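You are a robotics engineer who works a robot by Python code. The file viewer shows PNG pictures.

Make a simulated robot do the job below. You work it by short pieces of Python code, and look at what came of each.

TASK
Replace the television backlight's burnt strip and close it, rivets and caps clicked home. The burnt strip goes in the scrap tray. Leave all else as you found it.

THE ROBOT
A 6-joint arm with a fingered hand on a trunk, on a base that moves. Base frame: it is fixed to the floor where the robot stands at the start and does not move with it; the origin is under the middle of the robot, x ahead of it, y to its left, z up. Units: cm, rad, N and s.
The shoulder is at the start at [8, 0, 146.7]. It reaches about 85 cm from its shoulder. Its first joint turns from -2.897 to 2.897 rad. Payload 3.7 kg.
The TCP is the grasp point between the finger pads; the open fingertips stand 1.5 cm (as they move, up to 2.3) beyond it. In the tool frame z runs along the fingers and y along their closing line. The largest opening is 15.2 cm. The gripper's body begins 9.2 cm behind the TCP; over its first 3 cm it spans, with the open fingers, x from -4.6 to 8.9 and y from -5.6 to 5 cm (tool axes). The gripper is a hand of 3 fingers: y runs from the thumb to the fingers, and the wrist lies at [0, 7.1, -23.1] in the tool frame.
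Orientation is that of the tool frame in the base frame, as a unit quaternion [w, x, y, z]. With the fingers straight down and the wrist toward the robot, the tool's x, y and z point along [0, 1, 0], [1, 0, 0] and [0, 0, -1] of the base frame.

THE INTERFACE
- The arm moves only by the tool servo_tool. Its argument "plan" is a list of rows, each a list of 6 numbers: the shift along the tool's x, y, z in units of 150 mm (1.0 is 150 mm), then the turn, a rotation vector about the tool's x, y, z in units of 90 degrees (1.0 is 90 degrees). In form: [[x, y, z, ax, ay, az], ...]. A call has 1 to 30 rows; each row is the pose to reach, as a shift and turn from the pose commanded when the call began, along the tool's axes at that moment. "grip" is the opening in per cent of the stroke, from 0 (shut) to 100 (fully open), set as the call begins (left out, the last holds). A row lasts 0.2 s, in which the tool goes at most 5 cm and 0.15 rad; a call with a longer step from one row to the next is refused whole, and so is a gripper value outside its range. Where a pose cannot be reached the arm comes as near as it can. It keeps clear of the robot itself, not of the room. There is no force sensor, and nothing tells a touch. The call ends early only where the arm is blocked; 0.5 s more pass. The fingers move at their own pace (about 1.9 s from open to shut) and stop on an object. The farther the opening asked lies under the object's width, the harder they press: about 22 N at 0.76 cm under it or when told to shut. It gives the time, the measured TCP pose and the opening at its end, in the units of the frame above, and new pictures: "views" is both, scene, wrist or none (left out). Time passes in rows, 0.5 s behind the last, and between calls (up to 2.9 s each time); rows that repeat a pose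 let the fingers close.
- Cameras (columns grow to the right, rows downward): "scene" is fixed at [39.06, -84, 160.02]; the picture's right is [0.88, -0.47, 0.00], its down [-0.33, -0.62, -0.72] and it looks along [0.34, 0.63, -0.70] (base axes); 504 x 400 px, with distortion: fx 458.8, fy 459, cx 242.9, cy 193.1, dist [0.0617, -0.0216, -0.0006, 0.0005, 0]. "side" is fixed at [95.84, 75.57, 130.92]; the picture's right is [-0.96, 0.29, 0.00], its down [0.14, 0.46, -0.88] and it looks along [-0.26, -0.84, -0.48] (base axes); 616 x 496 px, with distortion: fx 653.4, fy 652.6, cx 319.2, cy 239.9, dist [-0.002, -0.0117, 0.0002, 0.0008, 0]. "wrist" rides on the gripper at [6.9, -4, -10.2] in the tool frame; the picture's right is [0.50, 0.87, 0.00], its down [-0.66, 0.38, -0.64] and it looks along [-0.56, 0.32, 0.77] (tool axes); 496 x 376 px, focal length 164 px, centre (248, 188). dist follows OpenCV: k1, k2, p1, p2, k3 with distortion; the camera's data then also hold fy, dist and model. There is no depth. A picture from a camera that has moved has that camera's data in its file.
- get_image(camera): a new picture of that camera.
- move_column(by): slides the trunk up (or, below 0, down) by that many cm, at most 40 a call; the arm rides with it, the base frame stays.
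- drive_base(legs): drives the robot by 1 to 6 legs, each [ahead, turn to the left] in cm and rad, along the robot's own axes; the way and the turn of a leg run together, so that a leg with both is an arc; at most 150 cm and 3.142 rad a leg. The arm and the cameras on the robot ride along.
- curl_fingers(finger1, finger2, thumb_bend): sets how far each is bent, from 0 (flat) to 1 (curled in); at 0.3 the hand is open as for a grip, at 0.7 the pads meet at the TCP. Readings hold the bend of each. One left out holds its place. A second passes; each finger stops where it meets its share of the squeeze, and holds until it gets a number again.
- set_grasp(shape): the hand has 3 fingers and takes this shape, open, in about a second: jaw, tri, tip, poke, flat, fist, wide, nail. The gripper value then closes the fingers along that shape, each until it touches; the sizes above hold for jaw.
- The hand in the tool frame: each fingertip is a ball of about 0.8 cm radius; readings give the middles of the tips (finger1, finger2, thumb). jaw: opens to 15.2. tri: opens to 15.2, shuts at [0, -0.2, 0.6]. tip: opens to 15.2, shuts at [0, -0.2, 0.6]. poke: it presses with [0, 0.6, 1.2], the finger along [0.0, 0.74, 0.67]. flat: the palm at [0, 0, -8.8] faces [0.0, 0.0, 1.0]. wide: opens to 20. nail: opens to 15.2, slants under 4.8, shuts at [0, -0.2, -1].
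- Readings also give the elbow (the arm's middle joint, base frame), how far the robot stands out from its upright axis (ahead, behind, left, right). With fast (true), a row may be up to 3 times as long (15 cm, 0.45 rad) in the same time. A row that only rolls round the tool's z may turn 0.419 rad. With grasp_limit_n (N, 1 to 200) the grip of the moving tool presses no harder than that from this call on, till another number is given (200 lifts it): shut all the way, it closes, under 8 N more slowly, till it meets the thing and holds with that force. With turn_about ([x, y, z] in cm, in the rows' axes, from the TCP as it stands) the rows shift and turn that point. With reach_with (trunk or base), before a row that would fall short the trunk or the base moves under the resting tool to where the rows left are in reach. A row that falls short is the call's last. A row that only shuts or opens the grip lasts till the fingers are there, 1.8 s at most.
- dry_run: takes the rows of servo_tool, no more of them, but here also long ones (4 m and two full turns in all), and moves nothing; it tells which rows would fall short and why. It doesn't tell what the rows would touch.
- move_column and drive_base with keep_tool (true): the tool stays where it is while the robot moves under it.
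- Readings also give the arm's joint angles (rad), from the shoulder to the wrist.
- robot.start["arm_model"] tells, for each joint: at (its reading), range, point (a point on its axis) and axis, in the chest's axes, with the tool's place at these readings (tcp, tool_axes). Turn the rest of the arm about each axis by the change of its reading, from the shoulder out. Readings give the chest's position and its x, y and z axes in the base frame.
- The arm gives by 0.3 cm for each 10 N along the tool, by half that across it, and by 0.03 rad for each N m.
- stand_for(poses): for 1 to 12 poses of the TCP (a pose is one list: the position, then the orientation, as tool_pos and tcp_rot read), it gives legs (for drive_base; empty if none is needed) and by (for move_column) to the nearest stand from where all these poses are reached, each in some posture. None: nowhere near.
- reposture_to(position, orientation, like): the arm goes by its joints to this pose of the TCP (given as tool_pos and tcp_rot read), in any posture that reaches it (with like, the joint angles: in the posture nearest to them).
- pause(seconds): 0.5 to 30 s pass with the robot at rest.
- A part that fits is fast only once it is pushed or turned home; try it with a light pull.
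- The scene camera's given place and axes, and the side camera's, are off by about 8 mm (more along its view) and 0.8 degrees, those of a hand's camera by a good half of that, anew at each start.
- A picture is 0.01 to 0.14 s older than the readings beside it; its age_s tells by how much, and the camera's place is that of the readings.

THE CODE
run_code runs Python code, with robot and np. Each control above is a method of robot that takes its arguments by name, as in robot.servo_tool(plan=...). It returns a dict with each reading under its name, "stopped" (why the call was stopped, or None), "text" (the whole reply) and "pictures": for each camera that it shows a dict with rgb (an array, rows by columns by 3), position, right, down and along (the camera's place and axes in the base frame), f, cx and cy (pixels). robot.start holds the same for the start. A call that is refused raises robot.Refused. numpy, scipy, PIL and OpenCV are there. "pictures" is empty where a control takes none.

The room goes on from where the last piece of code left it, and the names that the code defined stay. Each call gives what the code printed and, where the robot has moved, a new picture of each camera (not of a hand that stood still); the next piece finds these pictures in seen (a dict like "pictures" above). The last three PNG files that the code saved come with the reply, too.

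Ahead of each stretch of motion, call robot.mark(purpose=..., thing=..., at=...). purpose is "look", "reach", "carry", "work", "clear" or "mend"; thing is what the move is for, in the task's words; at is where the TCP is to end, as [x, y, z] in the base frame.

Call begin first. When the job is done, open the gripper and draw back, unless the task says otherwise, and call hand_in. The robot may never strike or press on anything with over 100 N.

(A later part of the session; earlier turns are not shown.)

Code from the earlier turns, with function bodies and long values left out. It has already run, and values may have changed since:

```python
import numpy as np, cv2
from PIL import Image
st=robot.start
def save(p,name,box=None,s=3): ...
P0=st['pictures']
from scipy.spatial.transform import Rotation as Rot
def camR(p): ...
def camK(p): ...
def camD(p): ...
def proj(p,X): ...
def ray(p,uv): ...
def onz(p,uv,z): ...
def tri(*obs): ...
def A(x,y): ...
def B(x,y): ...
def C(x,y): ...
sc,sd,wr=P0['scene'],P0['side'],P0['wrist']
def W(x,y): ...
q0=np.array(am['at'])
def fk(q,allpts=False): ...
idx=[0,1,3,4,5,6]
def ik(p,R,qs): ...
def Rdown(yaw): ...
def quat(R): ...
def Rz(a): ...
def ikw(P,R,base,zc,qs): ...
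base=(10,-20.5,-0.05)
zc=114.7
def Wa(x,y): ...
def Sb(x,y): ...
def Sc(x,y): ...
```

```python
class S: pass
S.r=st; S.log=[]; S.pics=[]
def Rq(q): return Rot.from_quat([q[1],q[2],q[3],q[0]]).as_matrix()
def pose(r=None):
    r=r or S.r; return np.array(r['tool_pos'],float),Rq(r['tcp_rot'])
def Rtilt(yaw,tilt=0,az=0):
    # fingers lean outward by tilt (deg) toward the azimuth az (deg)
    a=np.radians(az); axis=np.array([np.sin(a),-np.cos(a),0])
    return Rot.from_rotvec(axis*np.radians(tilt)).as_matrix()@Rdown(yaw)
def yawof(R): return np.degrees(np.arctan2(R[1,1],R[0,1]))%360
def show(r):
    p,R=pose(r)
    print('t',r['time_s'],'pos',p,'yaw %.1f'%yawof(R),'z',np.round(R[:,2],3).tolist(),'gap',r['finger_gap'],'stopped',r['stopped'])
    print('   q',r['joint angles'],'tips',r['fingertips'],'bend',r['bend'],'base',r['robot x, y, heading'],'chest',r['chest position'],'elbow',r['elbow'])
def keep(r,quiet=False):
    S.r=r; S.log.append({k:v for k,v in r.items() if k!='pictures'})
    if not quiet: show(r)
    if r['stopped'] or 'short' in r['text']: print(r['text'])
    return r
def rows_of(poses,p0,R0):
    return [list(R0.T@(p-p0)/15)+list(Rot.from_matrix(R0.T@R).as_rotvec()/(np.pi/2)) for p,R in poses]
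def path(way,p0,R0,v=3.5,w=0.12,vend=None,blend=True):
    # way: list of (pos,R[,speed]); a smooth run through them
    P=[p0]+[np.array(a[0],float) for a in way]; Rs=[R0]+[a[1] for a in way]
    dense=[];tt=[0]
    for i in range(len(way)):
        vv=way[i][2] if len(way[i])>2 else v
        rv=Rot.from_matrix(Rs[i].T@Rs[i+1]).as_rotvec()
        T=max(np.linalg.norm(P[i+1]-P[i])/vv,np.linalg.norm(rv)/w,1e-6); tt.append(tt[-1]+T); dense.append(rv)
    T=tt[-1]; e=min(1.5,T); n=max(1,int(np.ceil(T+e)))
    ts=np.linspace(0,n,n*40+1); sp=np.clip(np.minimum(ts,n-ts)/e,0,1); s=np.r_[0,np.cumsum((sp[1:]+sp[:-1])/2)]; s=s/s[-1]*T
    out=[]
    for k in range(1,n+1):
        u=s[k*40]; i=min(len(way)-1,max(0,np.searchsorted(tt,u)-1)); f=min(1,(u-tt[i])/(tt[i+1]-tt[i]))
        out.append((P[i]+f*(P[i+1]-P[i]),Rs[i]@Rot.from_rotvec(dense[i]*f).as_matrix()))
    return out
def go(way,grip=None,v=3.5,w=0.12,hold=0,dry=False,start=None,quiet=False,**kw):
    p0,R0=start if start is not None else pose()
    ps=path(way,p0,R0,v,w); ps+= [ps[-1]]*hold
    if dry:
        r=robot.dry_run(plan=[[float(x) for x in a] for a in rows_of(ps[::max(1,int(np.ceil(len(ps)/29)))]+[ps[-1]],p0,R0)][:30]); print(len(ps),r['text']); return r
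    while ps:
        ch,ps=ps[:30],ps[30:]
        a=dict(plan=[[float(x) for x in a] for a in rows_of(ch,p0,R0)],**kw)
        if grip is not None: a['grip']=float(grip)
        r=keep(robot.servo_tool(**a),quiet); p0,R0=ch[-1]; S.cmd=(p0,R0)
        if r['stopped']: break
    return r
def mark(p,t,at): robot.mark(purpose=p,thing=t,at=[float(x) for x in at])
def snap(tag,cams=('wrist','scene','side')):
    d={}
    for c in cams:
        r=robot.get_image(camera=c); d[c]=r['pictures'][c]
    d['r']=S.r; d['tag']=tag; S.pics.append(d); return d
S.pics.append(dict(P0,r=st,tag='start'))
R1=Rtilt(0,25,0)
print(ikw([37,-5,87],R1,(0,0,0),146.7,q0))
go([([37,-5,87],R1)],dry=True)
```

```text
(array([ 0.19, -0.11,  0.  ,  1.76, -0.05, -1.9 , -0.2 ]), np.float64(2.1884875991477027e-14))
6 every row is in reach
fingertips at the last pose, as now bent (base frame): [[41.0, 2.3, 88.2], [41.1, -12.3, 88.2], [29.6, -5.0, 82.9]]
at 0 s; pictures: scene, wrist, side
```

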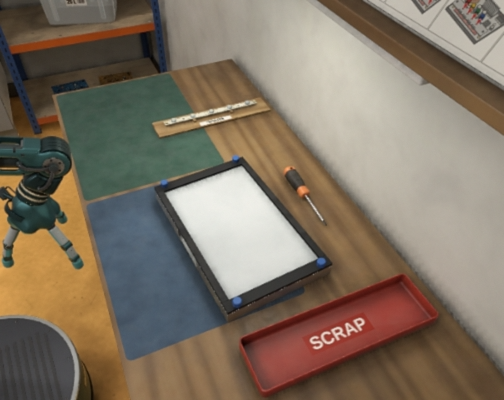

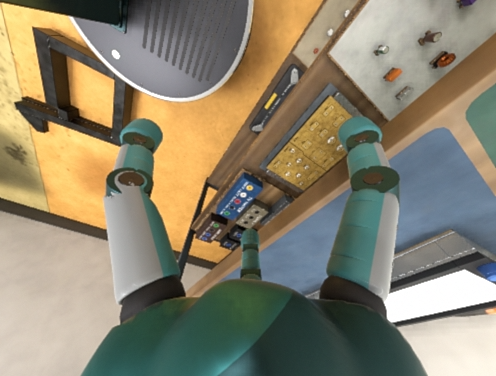

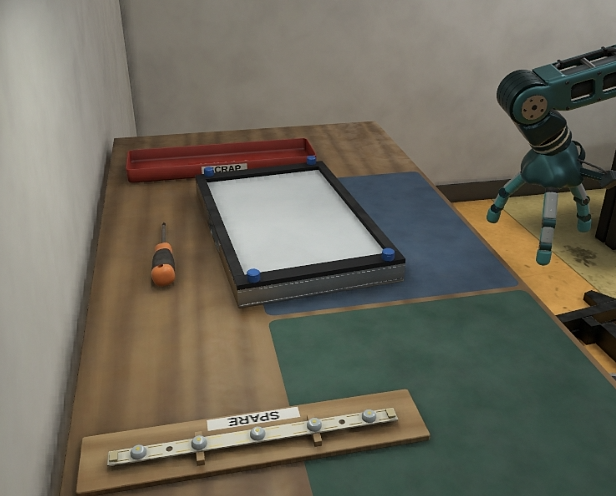

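```python
mark('reach','caps',[61.6,-40,83.5])
go([([37,-5,87],R1)],grip=24)
d=snap('lift')
save(d['wrist'],'a.png',None,3)
save(d['side'],'b.png',(440,60,616,280),5)
```

```text
t 1.7 pos [36.81 -4.98 87.06] yaw 359.9 z [0.419, 0.001, -0.908] gap 5.89 stopped None
   q [0.194, -0.11, 0.0, 1.759, -0.051, -1.911, -0.204] tips [[2.93, 1.69, 0.74], [-2.89, 1.67, 0.68], [-0.05, -4.44, 0.73]] bend [0.57, 0.57, 0.52] base [-0.11, -0.07, 0.007] chest [-0.05, 0.01, 146.73] elbow [7.78, 0.08, 112.46]
at 2 s; pictures: scene, wrist, side, a.png, b.png
```

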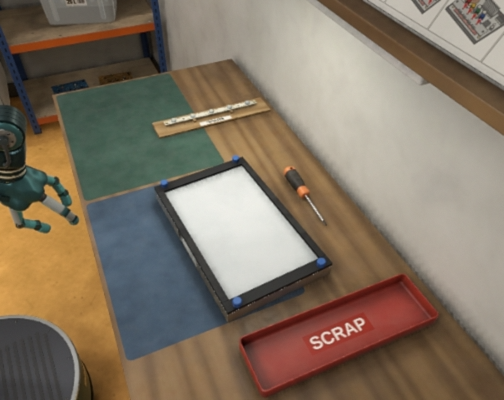

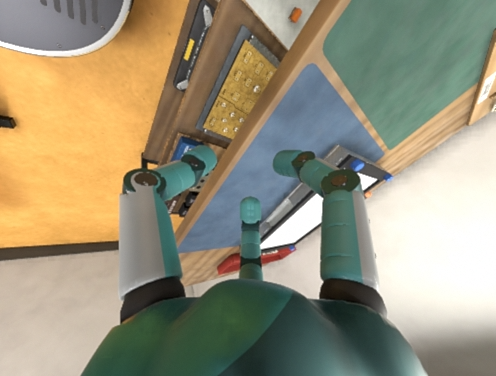

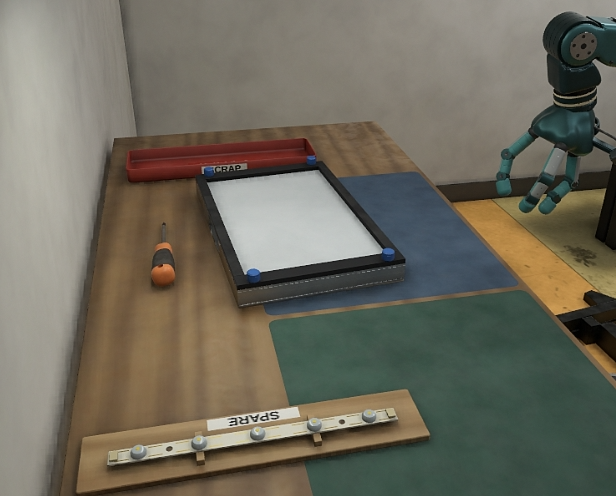

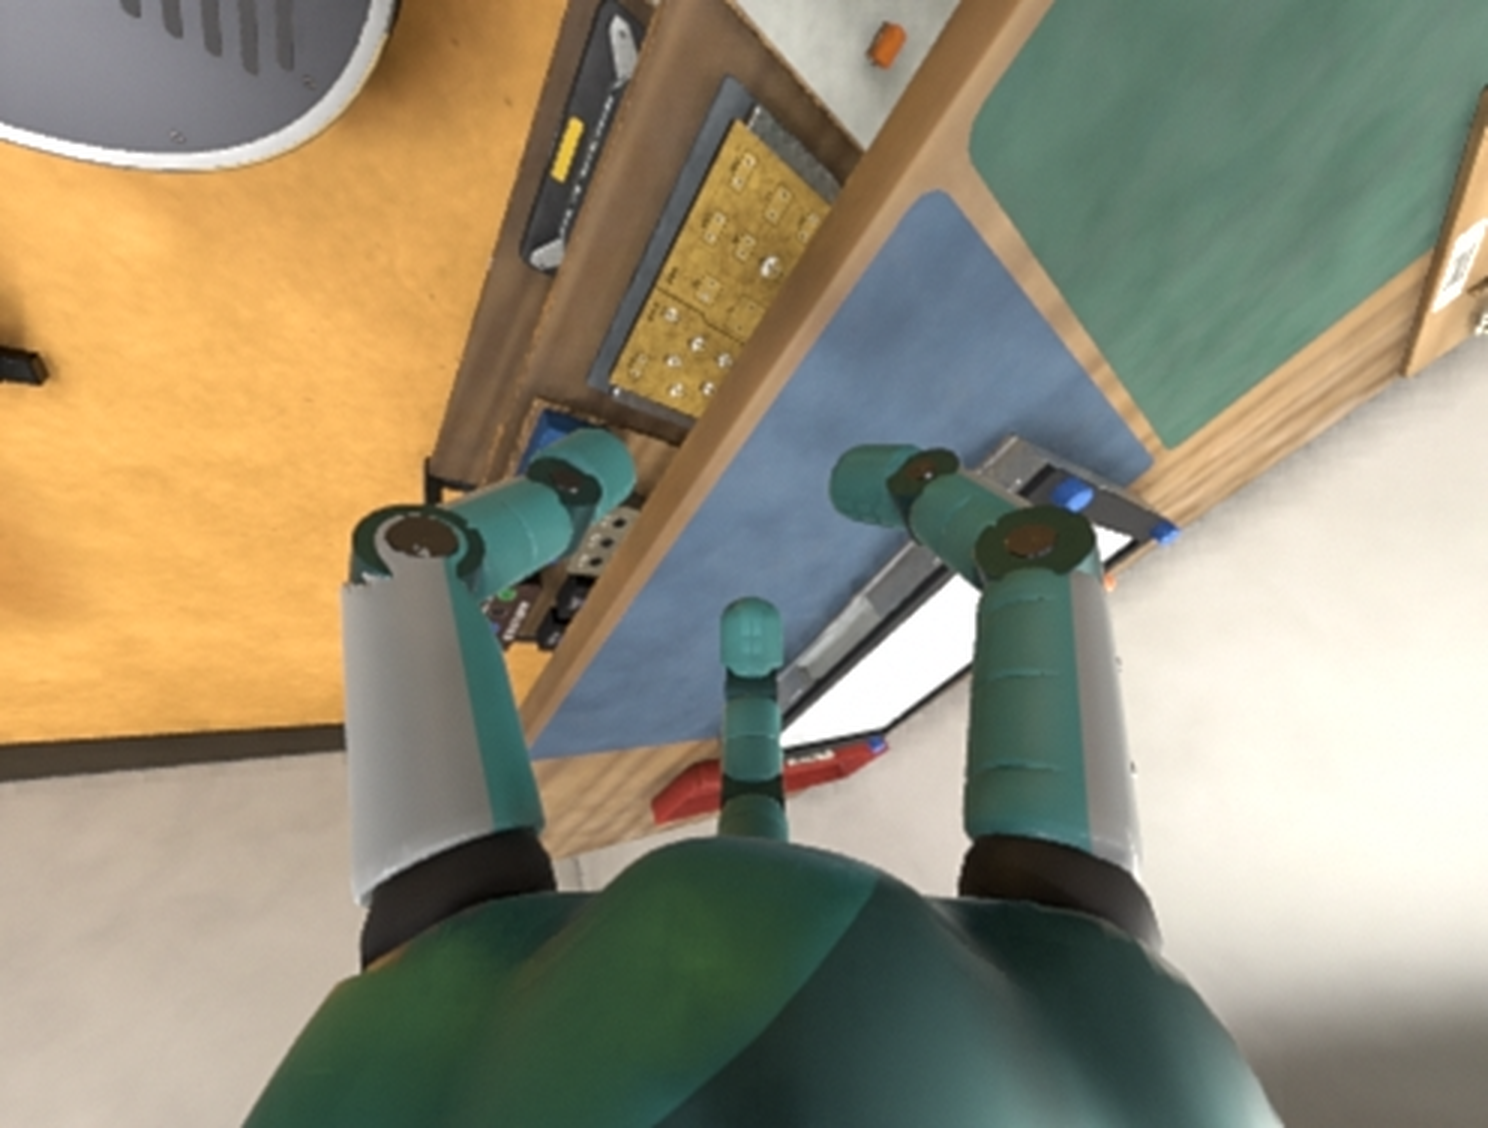

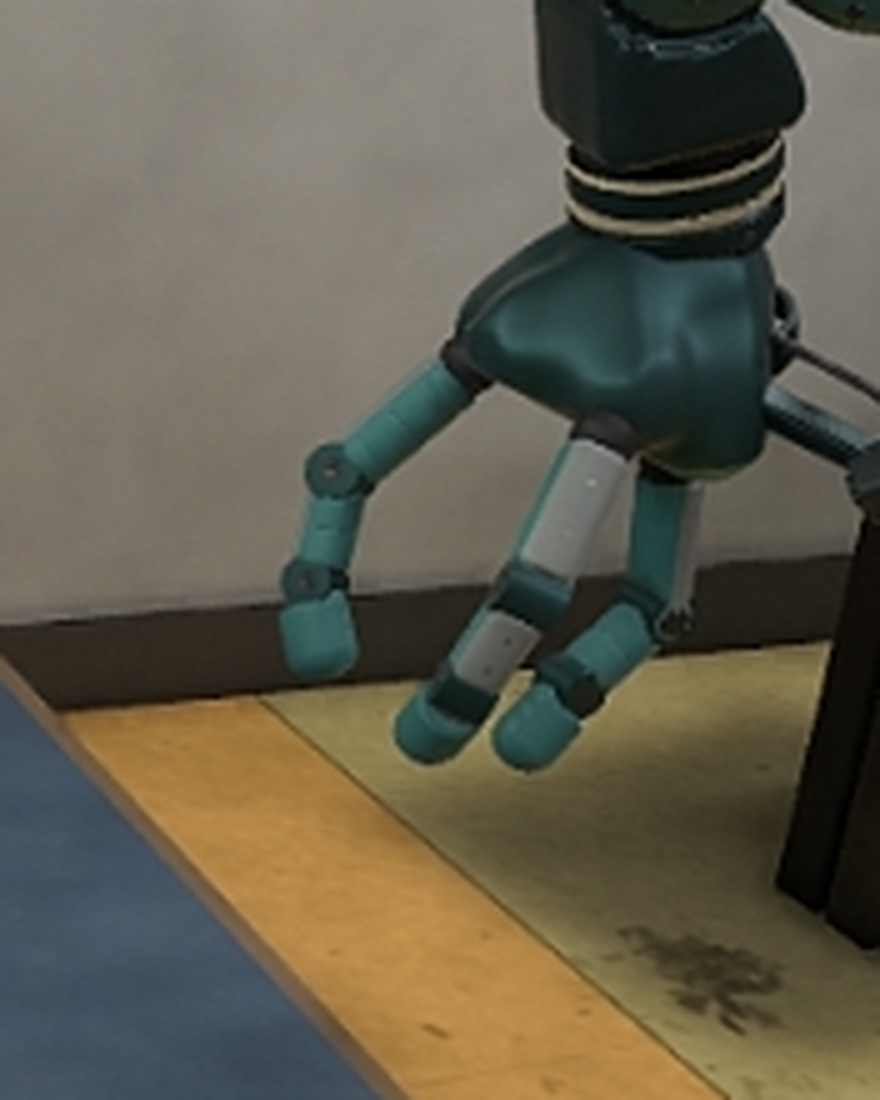

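```python
w2=S.pics[-1]['wrist']; print(w2['position'])
def W3(x,y): return (x/3-.5,y/3-.5)
print('foot',onz(w2,W3(428,458),0), onz(wr,W(518,447),0))
for z in (0,5,10,15,20,25,30):
    a=[onz(w2,W3(*u),z)[:2] for u in [(570,0),(437,478)]]; b=[onz(wr,W(*u),z)[:2] for u in [(810,0),(524,452)]]
    f=lambda a:a[0][0]+(a[1][0]-a[0][0])*(-17-a[0][1])/(a[1][1]-a[0][1])
    print(z,a,b,round(f(a),1),round(f(b),1))
print(tri((w2,W3(575,148)),(wr,W(677,252))))
print(tri((w2,W3(887,44)),(wr,W(982,187))))
print(tri((w2,W3(730,77)),(wr,W(826,210))))
save(w2,'a.png',(120,100,220,200),8);save(wr,'b.png',(170,150,270,250),8)
```

```text
[29.13  1.85 94.66]
foot [ 37.61 -70.66   0.  ] [ 37.4  -71.17   0.  ]
0 [array([43.98,  3.61]), array([ 39.75, -75.41])] [array([45.03, 27.03]), array([ 39.46, -71.96])] 42.9 42.5
5 [array([43.19,  3.51]), array([ 39.19, -71.33])] [array([44.09, 25.58]), array([ 38.84, -67.91])] 42.1 41.7
10 [array([42.41,  3.42]), array([ 38.63, -67.25])] [array([43.16, 24.13]), array([ 38.22, -63.86])] 41.3 40.9
15 [array([41.62,  3.33]), array([ 38.07, -63.17])] [array([42.23, 22.68]), array([ 37.6, -59.8])] 40.5 40.0
20 [array([40.84,  3.24]), array([ 37.51, -59.09])] [array([41.3 , 21.23]), array([ 36.97, -55.75])] 39.8 39.2
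25 [array([40.06,  3.14]), array([ 36.94, -55.01])] [array([40.37, 19.78]), array([ 36.35, -51.69])] 39.0 38.3
30 [array([39.27,  3.05]), array([ 36.38, -50.93])] [array([39.44, 18.33]), array([ 35.73, -47.64])] 38.2 37.5
(array([  71.62,  -23.88, -112.5 ]), [np.float64(0.5887130454161684), np.float64(0.5887130454161826)])
(array([61.13, 14.44, 41.68]), [np.float64(0.3219304343201646), np.float64(0.3219304343201603)])
(array([50.64,  5.77, 38.94]), [np.float64(0.30367689968205286), np.float64(0.3036768996820486)])
at 2 s; pictures: a.png, b.png
```

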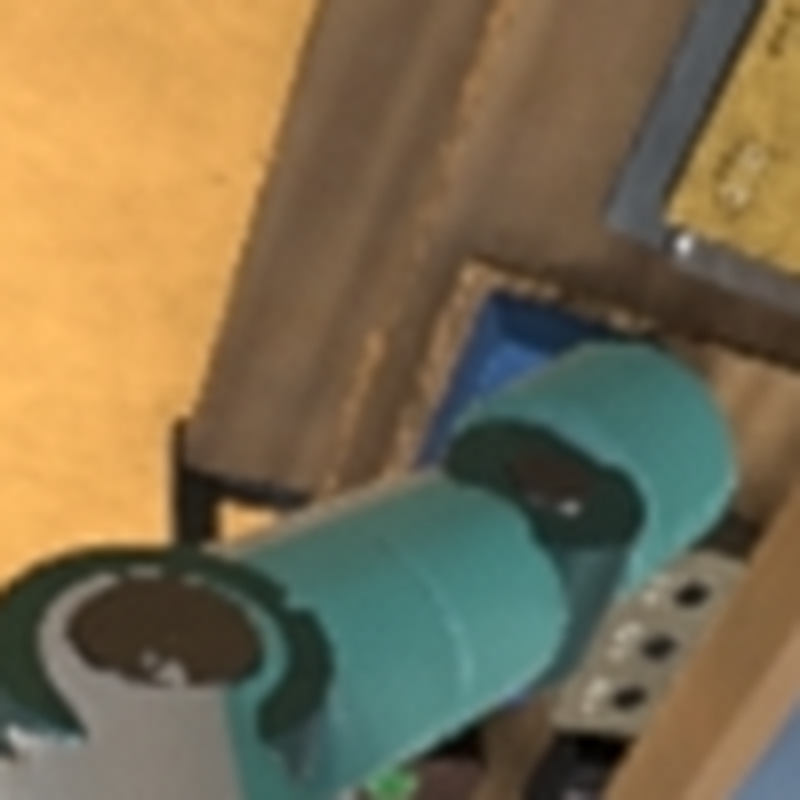

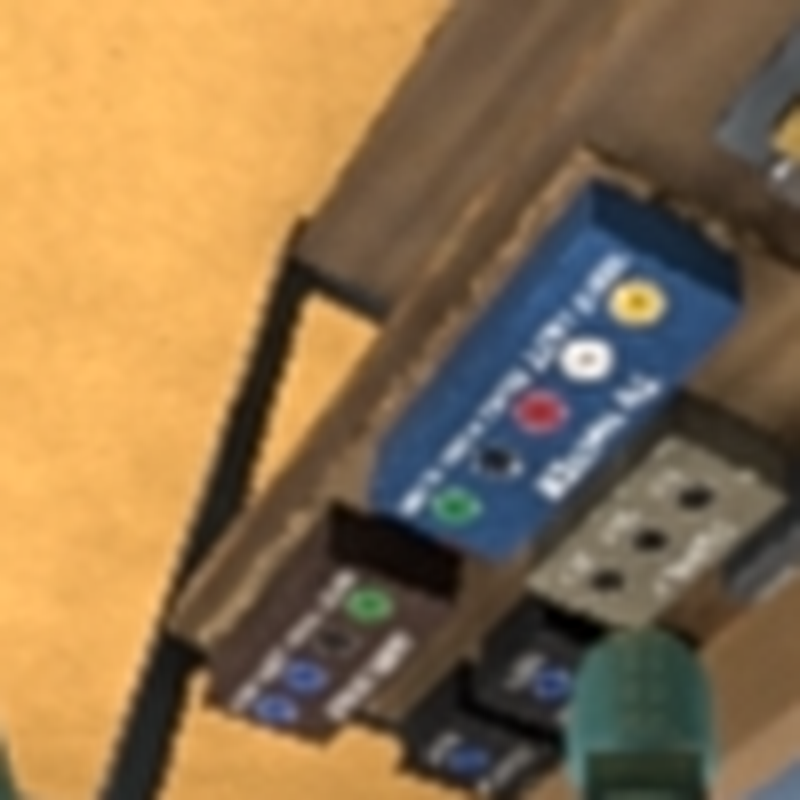

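```python
r=keep(robot.drive_base(legs=[[0,-0.92],[21.3,0],[0,1.07]]))
d=snap('station')
save(d['wrist'],'a.png',None,3)
```

```text
t 10.3 pos [ 25.31 -41.26  87.02] yaw 307.6 z [0.257, -0.329, -0.909] gap 3.68 stopped stopped in leg 2: the robot was blocked (the scanner: something stands in the base's way); the commanded pose is now the measured one
   q [0.195, -0.106, 0.0, 1.759, -0.052, -1.913, -0.206] tips [[2.35, 1.28, 0.68], [-2.37, 1.22, 0.69], [0.05, -2.77, 0.6]] bend [0.61, 0.61, 0.6] base [6.78, -8.85, -0.913] chest [6.77, -8.82, 146.73] elbow [11.56, -14.77, 112.57]
time_s: 10.3
tool_pos: [25.31, -41.26, 87.02]
tcp_rot: [0.202, 0.925, 0.315, 0.07]
finger_gap: 3.68
shape: jaw
bend: [0.61, 0.61, 0.6]
fingertips: [[2.35, 1.28, 0.68], [-2.37, 1.22, 0.69], [0.05, -2.77, 0.6]]
joint angles: [0.195, -0.106, 0.0, 1.759, -0.052, -1.913, -0.206]
elbow: [11.56, -14.77, 112.57]
trunk travel left (down, up): [-82.7, 1.3]
robot x, y, heading: [6.78, -8.85, -0.913]
stands out: [40.0, 26.8, 30.4, 30.4]
chest position: [6.77, -8.82, 146.73]
chest axes: [[0.6103, -0.7922, 0.0], [0.7922, 0.6103, 0.0], [0.0, 0.0, 1.0]]
stopped in leg 2: the robot was blocked (the scanner: something stands in the base's way); the commanded pose is now the measured one
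at 10 s; pictures: scene, wrist, side, a.png
```

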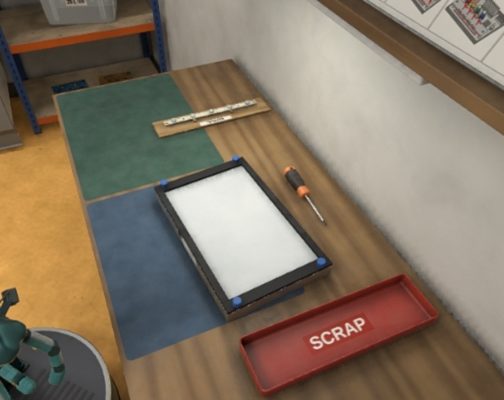

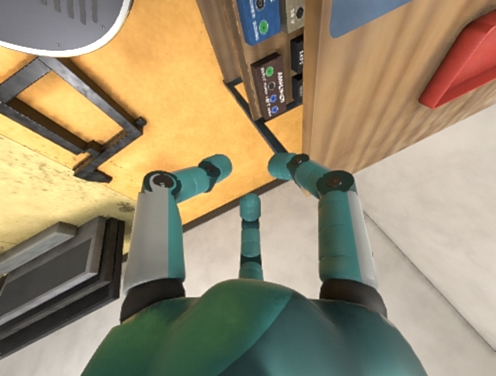

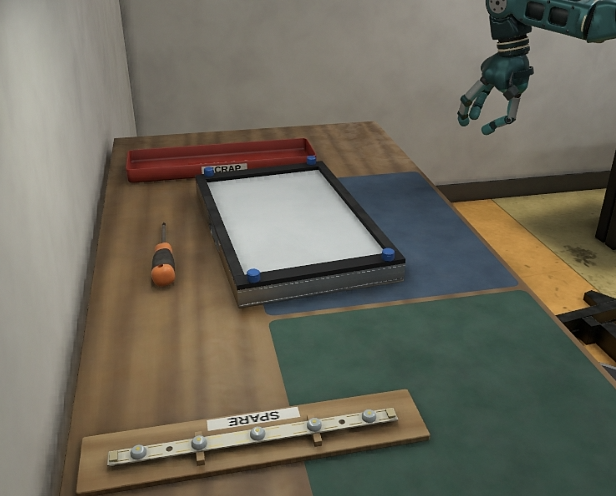

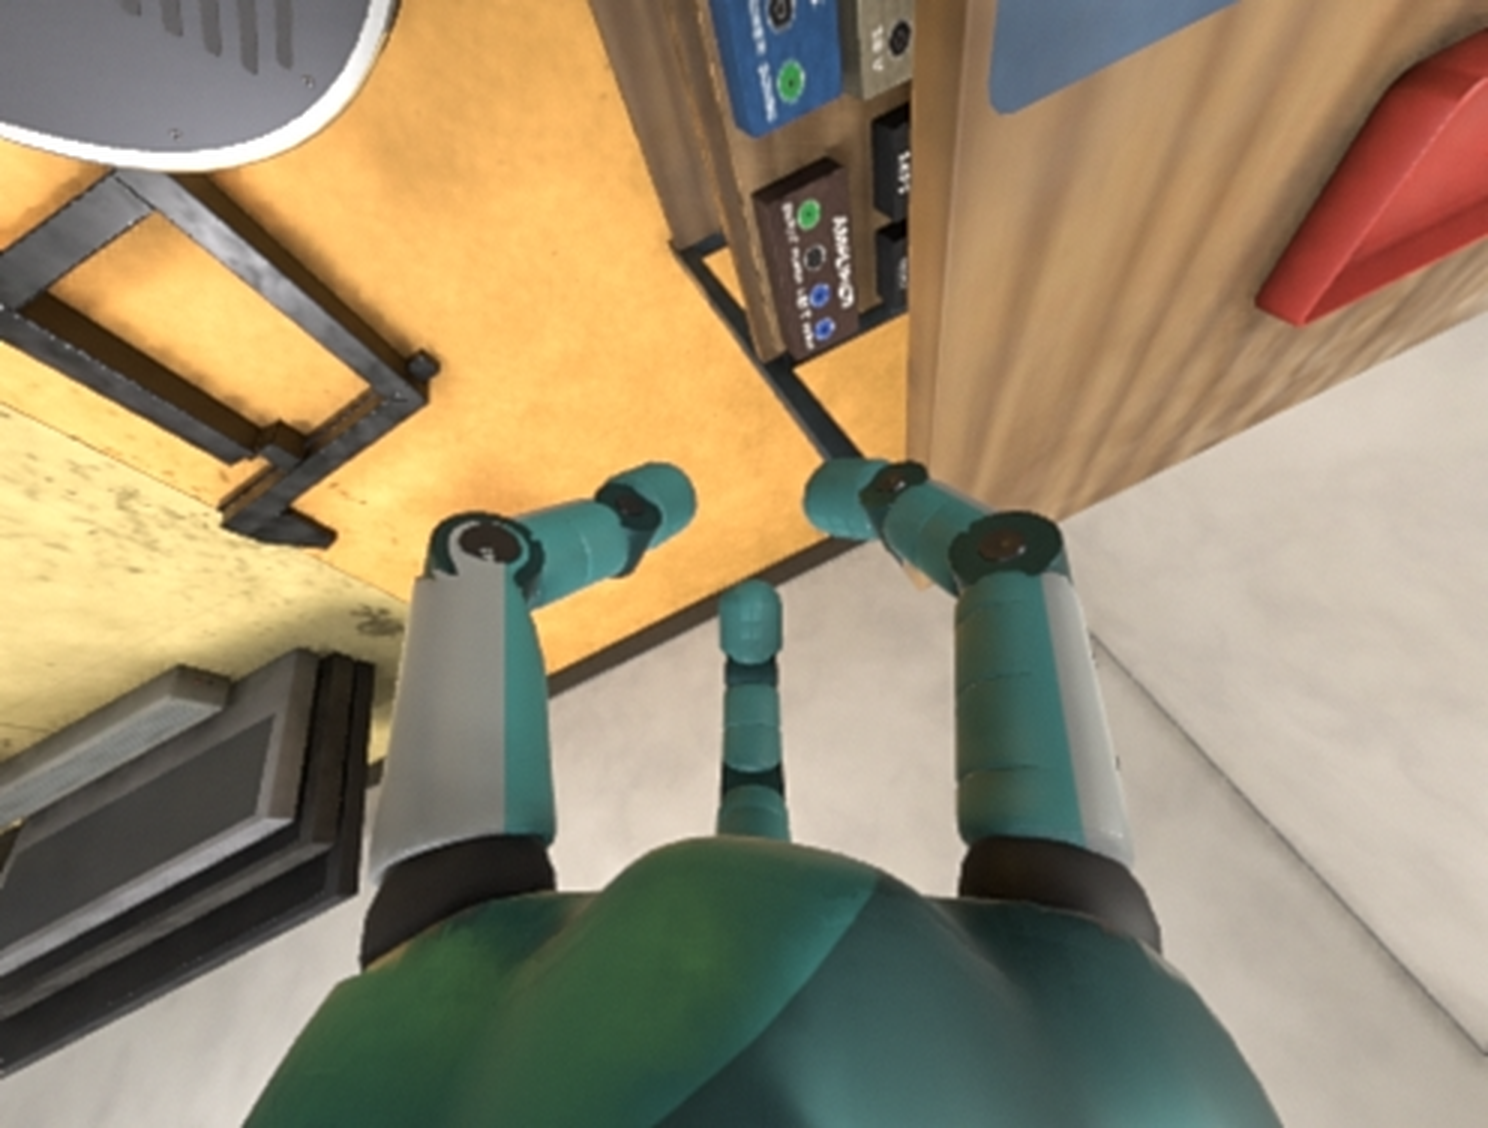

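```python
w3=S.pics[-1]['wrist']; print(w3['position'])
print(tri((w3,W3(298,463)),(wr,Wa(340,603)),(sd,Sb(495,950))))
print(tri((w3,W3(152,212)),(wr,Wa(573,398))))
print(tri((w3,W3(670,241)),(wr,W(518,447)),(w2,W3(428,458))))
for z in (6,7,8):
    print(z,[onz(w3,W3(*u),z) for u in [(165,173),(420,403),(0,255),(113,173)]])
print([onz(w3,W3(*u),0) for u in [(205,172),(405,357)]])
for z in (5,8,10,15): print(z,[onz(w3,W3(*u),z) for u in [(588,0),(676,245)]])
save(w3,'a.png',(0,20,160,190),7)
```

```text
[ 26.11 -30.7   94.6 ]
(array([-38.21, -67.85,   4.99]), [np.float64(0.8918072299952519), np.float64(1.1858011183485544), np.float64(0.379584291211742)])
(array([-18.54, -36.77,   4.62]), [np.float64(0.9242849357989478), np.float64(0.9242849357989494)])
(array([ 36.92, -70.53,   0.42]), [np.float64(1.08566547831322), np.float64(0.48349687325961094), np.float64(0.6749681129259149)])
6 [array([-14.05, -34.87,   6.  ]), array([-15.24, -69.48,   6.  ]), array([-35.02, -33.21,   6.  ]), array([-18.15, -32.92,   6.  ])]
7 [array([-13.6 , -34.82,   7.  ]), array([-14.77, -69.04,   7.  ]), array([-34.33, -33.18,   7.  ]), array([-17.65, -32.89,   7.  ])]
8 [array([-13.14, -34.77,   8.  ]), array([-14.3, -68.6,   8. ]), array([-33.64, -33.15,   8.  ]), array([-17.15, -32.87,   8.  ])]
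[array([-13.16, -36.75,   0.  ]), array([-13.35, -64.67,  -0.  ])]
5 [array([ 38.01, -41.56,   5.  ]), array([ 36.  , -69.53,   5.  ])]
8 [array([ 37.61, -41.2 ,   8.  ]), array([ 35.67, -68.23,   8.  ])]
10 [array([ 37.35, -40.96,  10.  ]), array([ 35.45, -67.36,  10.  ])]
15 [array([ 36.68, -40.35,  15.  ]), array([ 34.89, -65.19,  15.  ])]
at 10 s; pictures: a.png
```

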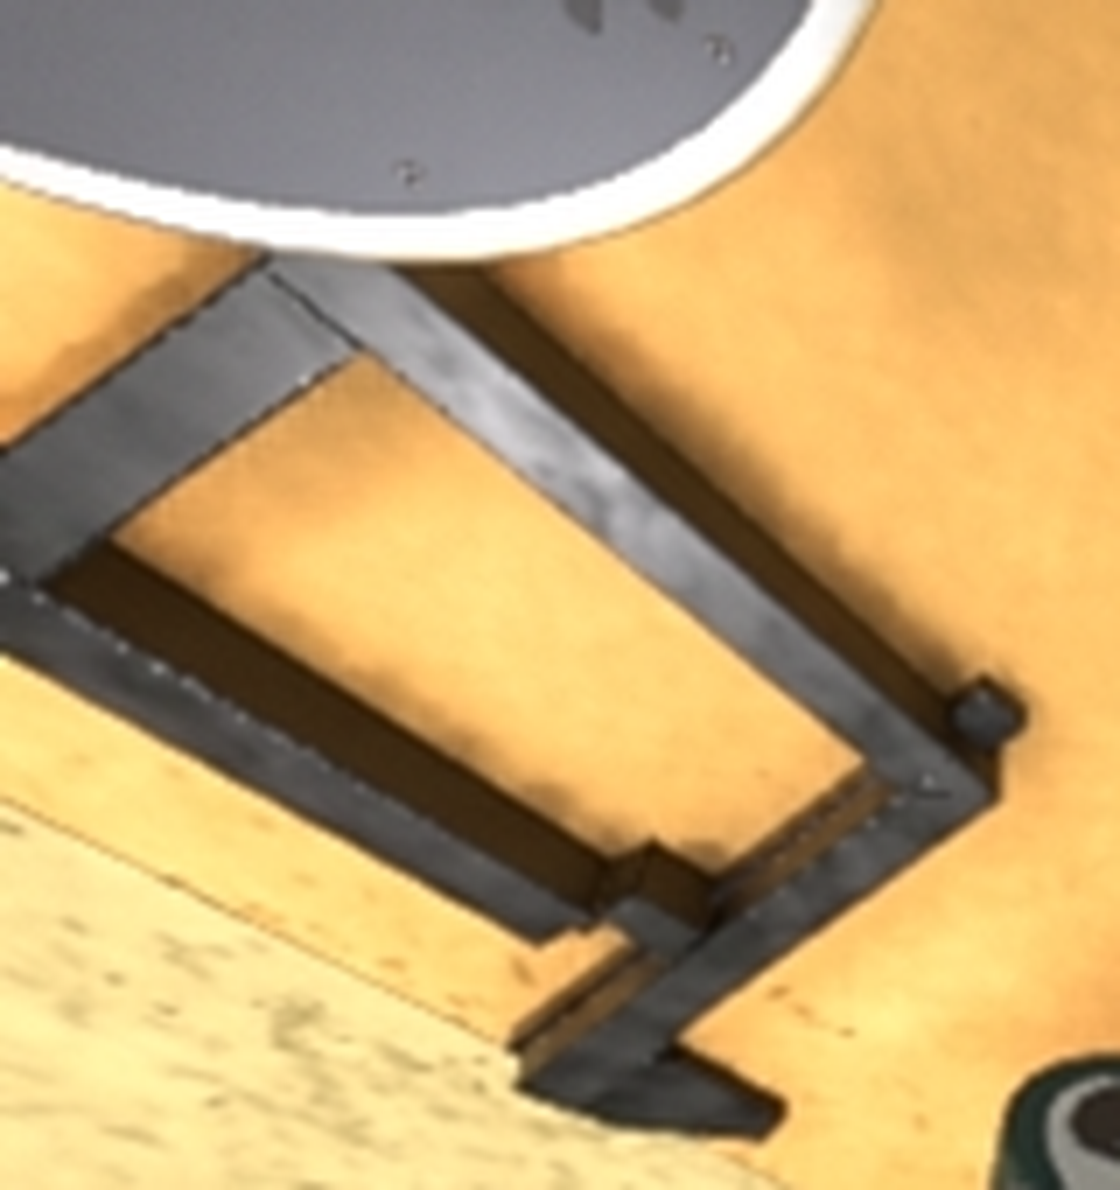

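```python
r=keep(robot.drive_base(legs=[[0,0.335],[6.2,0],[0,0.48]]))
d=snap('station')
save(d['wrist'],'a.png',None,3)
```

```text
t 12.6 pos [ 25.86 -40.91  87.09] yaw 308.3 z [0.262, -0.326, -0.908] gap 3.68 stopped stopped in leg 1: the robot was blocked (the scanner: something stands in the base's way); the commanded pose is now the measured one
   q [0.195, -0.106, 0.0, 1.759, -0.052, -1.913, -0.206] tips [[2.35, 1.28, 0.68], [-2.37, 1.22, 0.69], [0.05, -2.77, 0.6]] bend [0.61, 0.61, 0.6] base [6.89, -8.65, -0.902] chest [6.78, -8.82, 146.73] elbow [11.62, -15.09, 112.29]
time_s: 12.6
tool_pos: [25.86, -40.91, 87.09]
tcp_rot: [0.202, 0.923, 0.321, 0.072]
finger_gap: 3.68
shape: jaw
bend: [0.61, 0.61, 0.6]
fingertips: [[2.35, 1.28, 0.68], [-2.37, 1.22, 0.69], [0.05, -2.77, 0.6]]
joint angles: [0.195, -0.106, 0.0, 1.759, -0.052, -1.913, -0.206]
elbow: [11.62, -15.09, 112.29]
trunk travel left (down, up): [-82.7, 1.3]
robot x, y, heading: [6.89, -8.65, -0.902]
stands out: [40.0, 26.8, 30.4, 30.4]
chest position: [6.78, -8.82, 146.73]
chest axes: [[0.6214, -0.7835, 0.0], [0.7835, 0.6214, 0.0], [0.0, 0.0, 1.0]]
stopped in leg 1: the robot was blocked (the scanner: something stands in the base's way); the commanded pose is now the measured one
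at 13 s; pictures: scene, wrist, side, a.png
```

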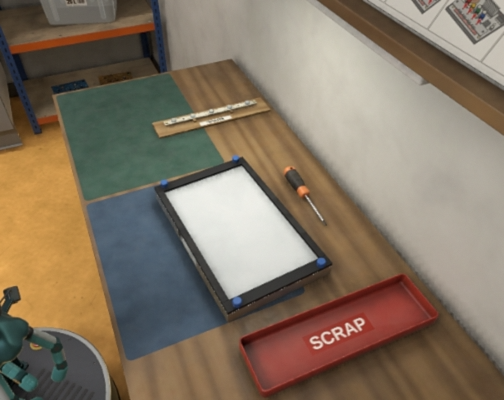

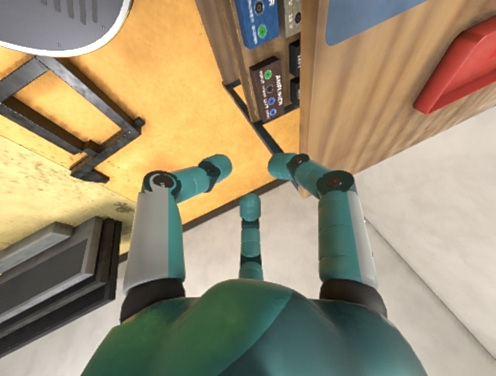

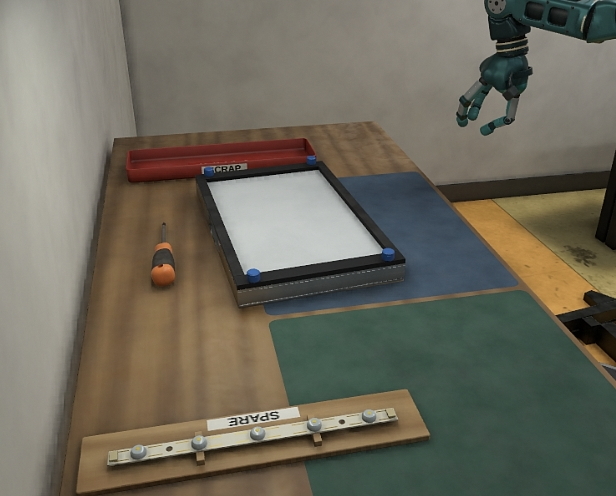

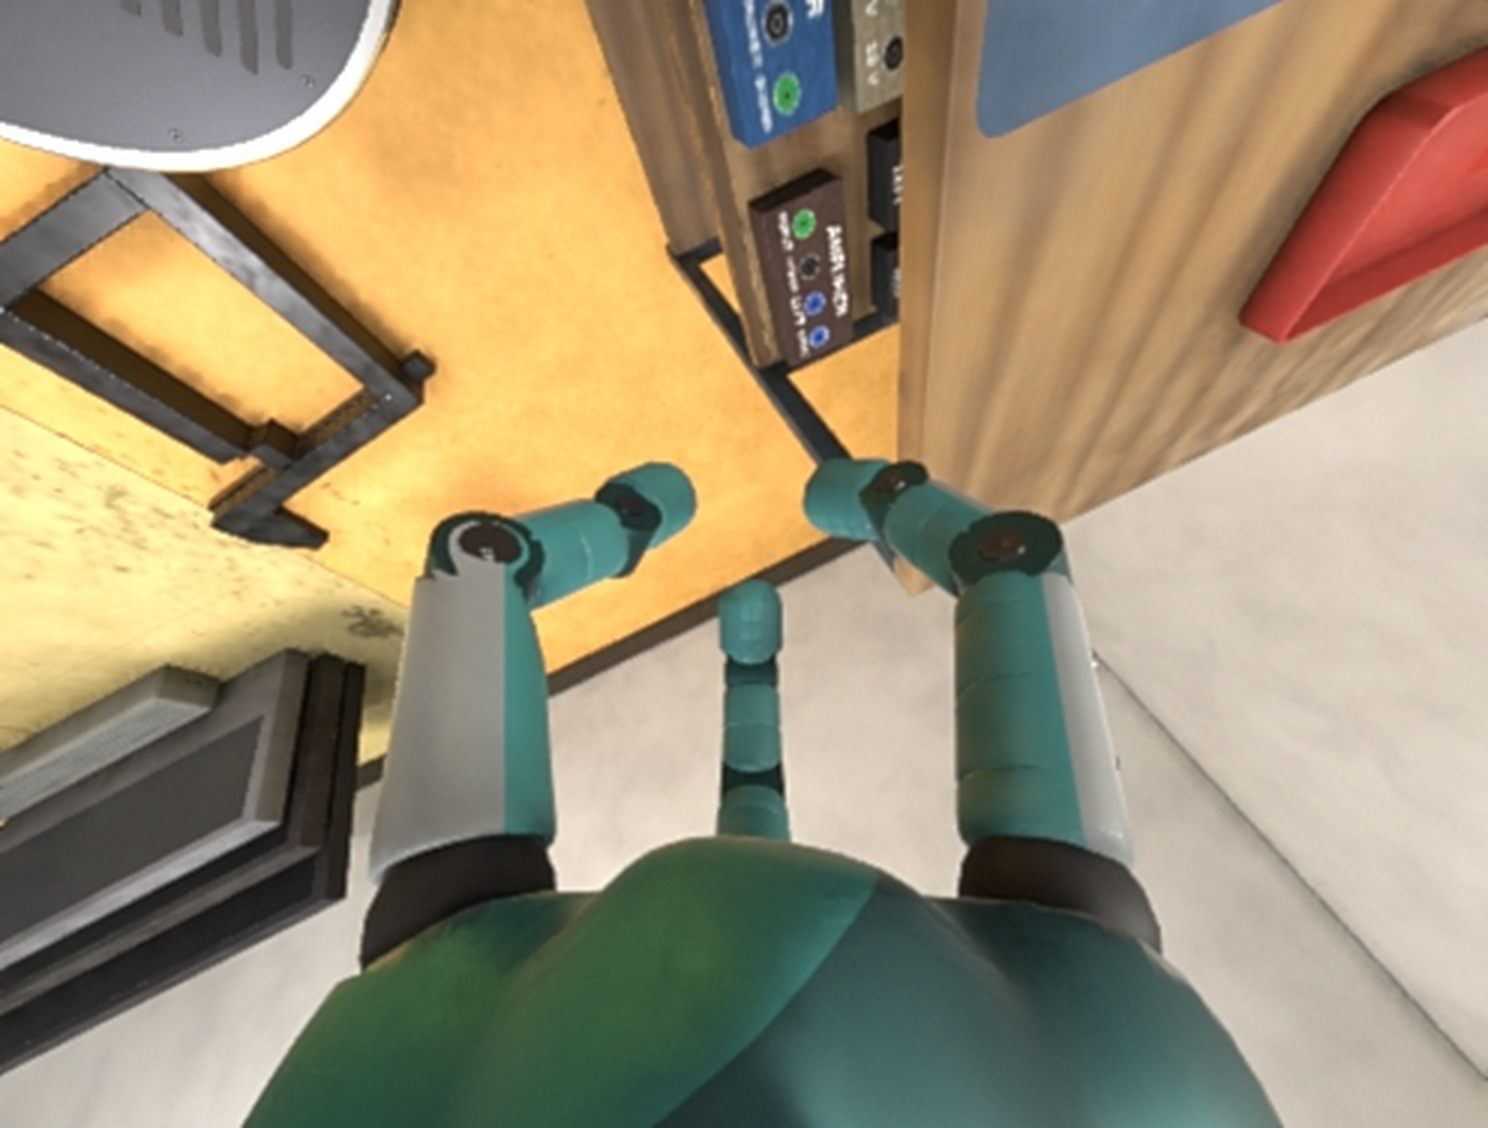

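```python
mark('mend','caps',[61.6,-40,83.5])
r=keep(robot.drive_base(legs=[[-8,0],[0,0.41],[4.5,0],[8.0,-0.25],[0,0.5]]))
d=snap('station')
save(d['wrist'],'a.png',None,3)
```

```text
t 17.8 pos [ 46.78 -22.81  87.12] yaw 346.1 z [0.407, -0.098, -0.908] gap 3.69 stopped None
   q [0.194, -0.108, 0.0, 1.759, -0.052, -1.913, -0.204] tips [[2.35, 1.28, 0.68], [-2.37, 1.22, 0.69], [0.05, -2.77, 0.6]] bend [0.61, 0.61, 0.6] base [12.3, -9.09, -0.238] chest [12.3, -9.31, 146.77] elbow [19.75, -10.83, 112.07]
at 18 s; pictures: scene, wrist, side, a.png
```

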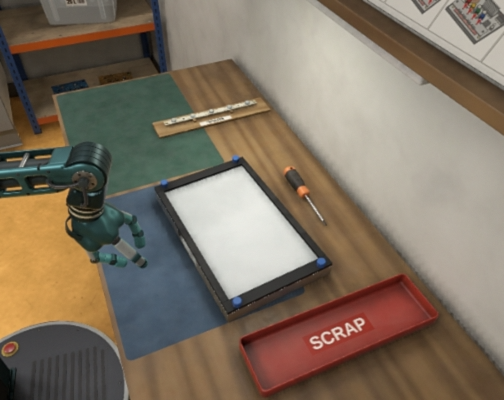

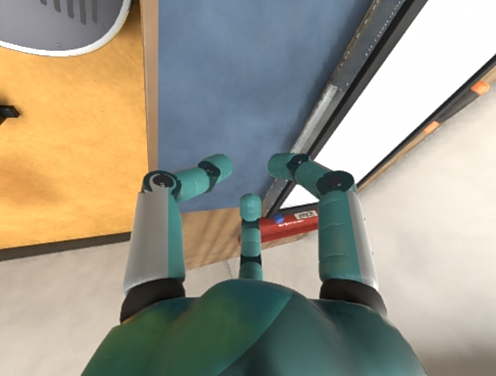

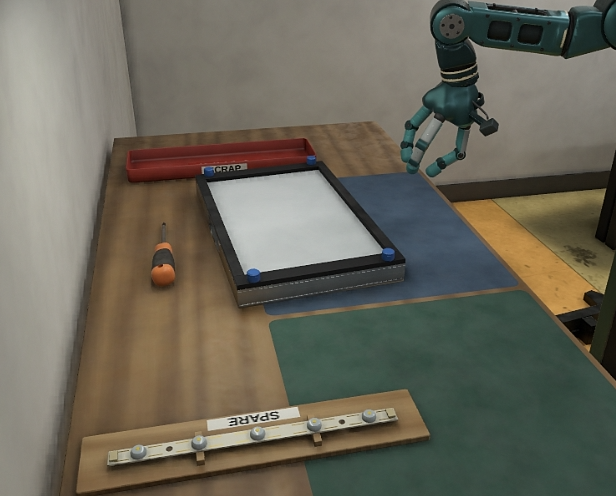

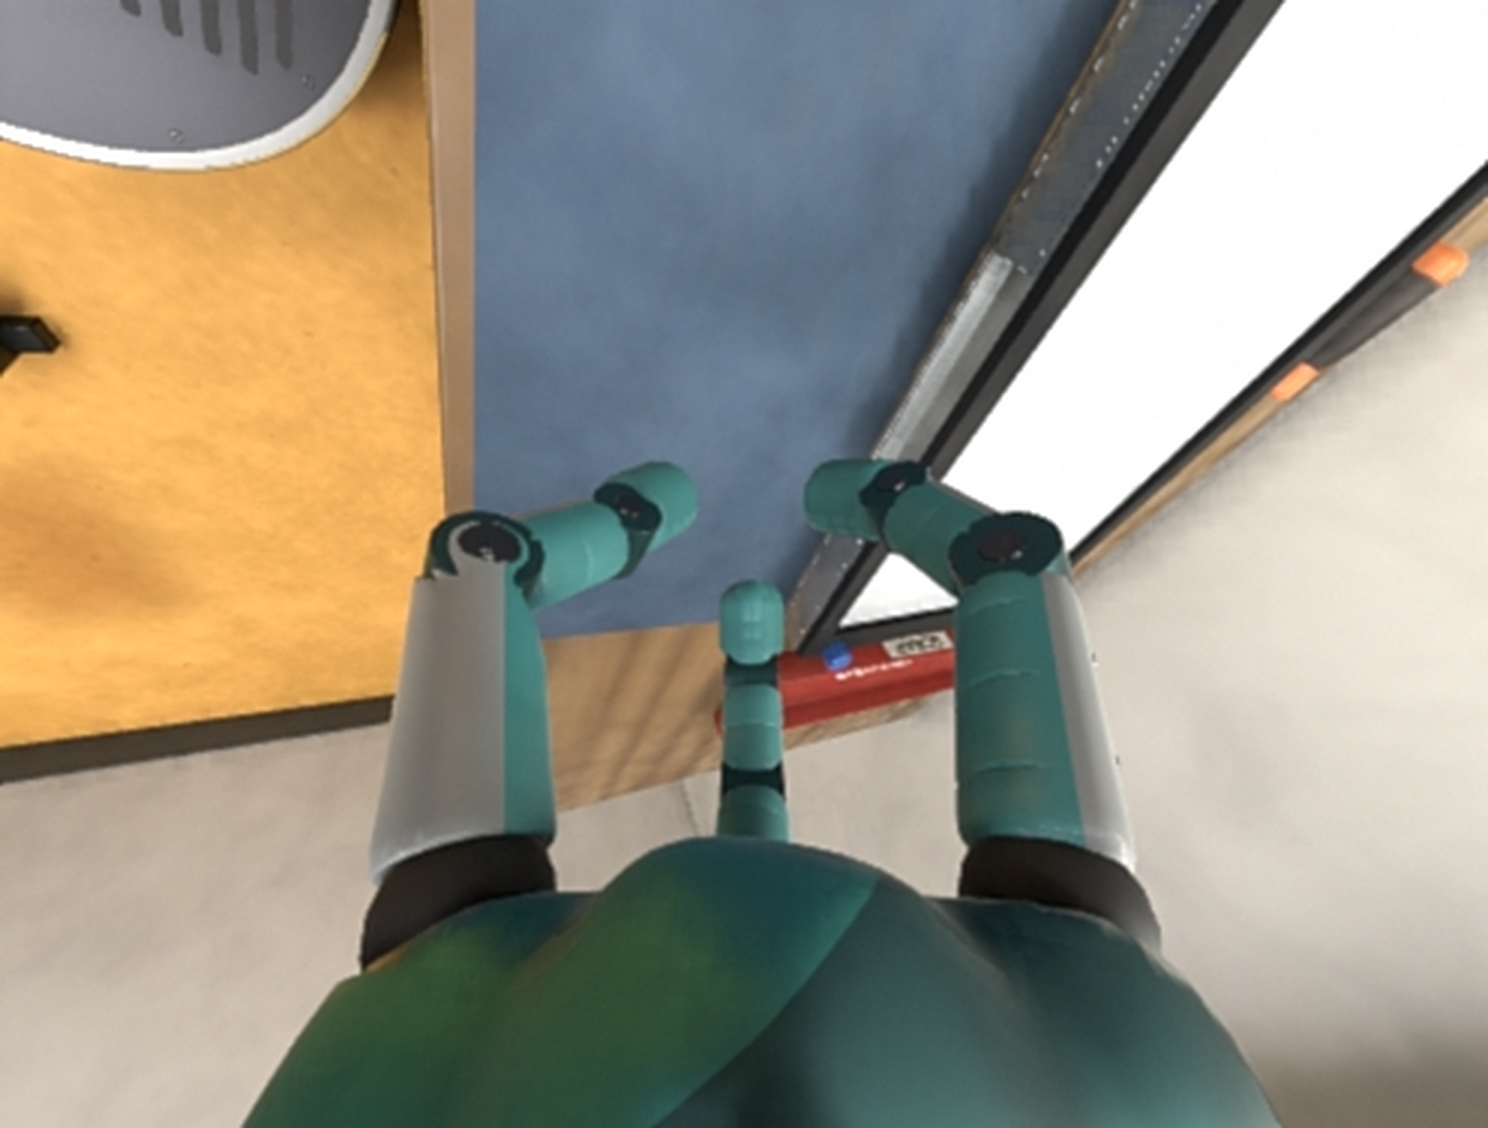

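```python
def rect(p,o,u,v,W,H,s,name=None,gamma=1.0,grid=None):
    # picture of the plane o + a*u + b*v, a in 0..W (to the right), b in 0..H (downward), s px per cm
    a,b=np.meshgrid((np.arange(int(W*s))+.5)/s,(np.arange(int(H*s))+.5)/s)
    X=np.array(o,float)+a[...,None]*np.array(u,float)+b[...,None]*np.array(v,float)
    Xc=(X-np.array(p['position']))@camR(p).T
    x=Xc[...,0]/Xc[...,2];y=Xc[...,1]/Xc[...,2];k=camD(p);r2=x*x+y*y;f=1+k[0]*r2+k[1]*r2*r2
    xd=x*f+2*k[2]*x*y+k[3]*(r2+2*x*x);yd=y*f+k[2]*(r2+2*y*y)+2*k[3]*x*y
    K=camK(p);mx=(xd*K[0,0]+K[0,2]).astype(np.float32);my=(yd*K[1,1]+K[1,2]).astype(np.float32)
    mx[Xc[...,2]<=0]=-10
    im=cv2.remap(np.asarray(p['rgb']).astype(np.uint8),mx,my,cv2.INTER_CUBIC)
    if gamma!=1: im=(255*(im/255.)**gamma).astype(np.uint8)
    if name: Image.fromarray(im).save(name)
    return im
w4=S.pics[-1]['wrist']; print(w4['position'])
rect(w4,[58.9,-10,85],[0,-1,0],[0,0,-1],20,9,60,'a.png',0.7)
rect(w2,[58.9,-10,85],[0,-1,0],[0,0,-1],20,9,60,'b.png',0.7)
save(w4,'c.png',(270,50,380,170),10)
```

```text
[ 40.87 -14.33  94.67]
at 18 s; pictures: a.png, b.png, c.png
```

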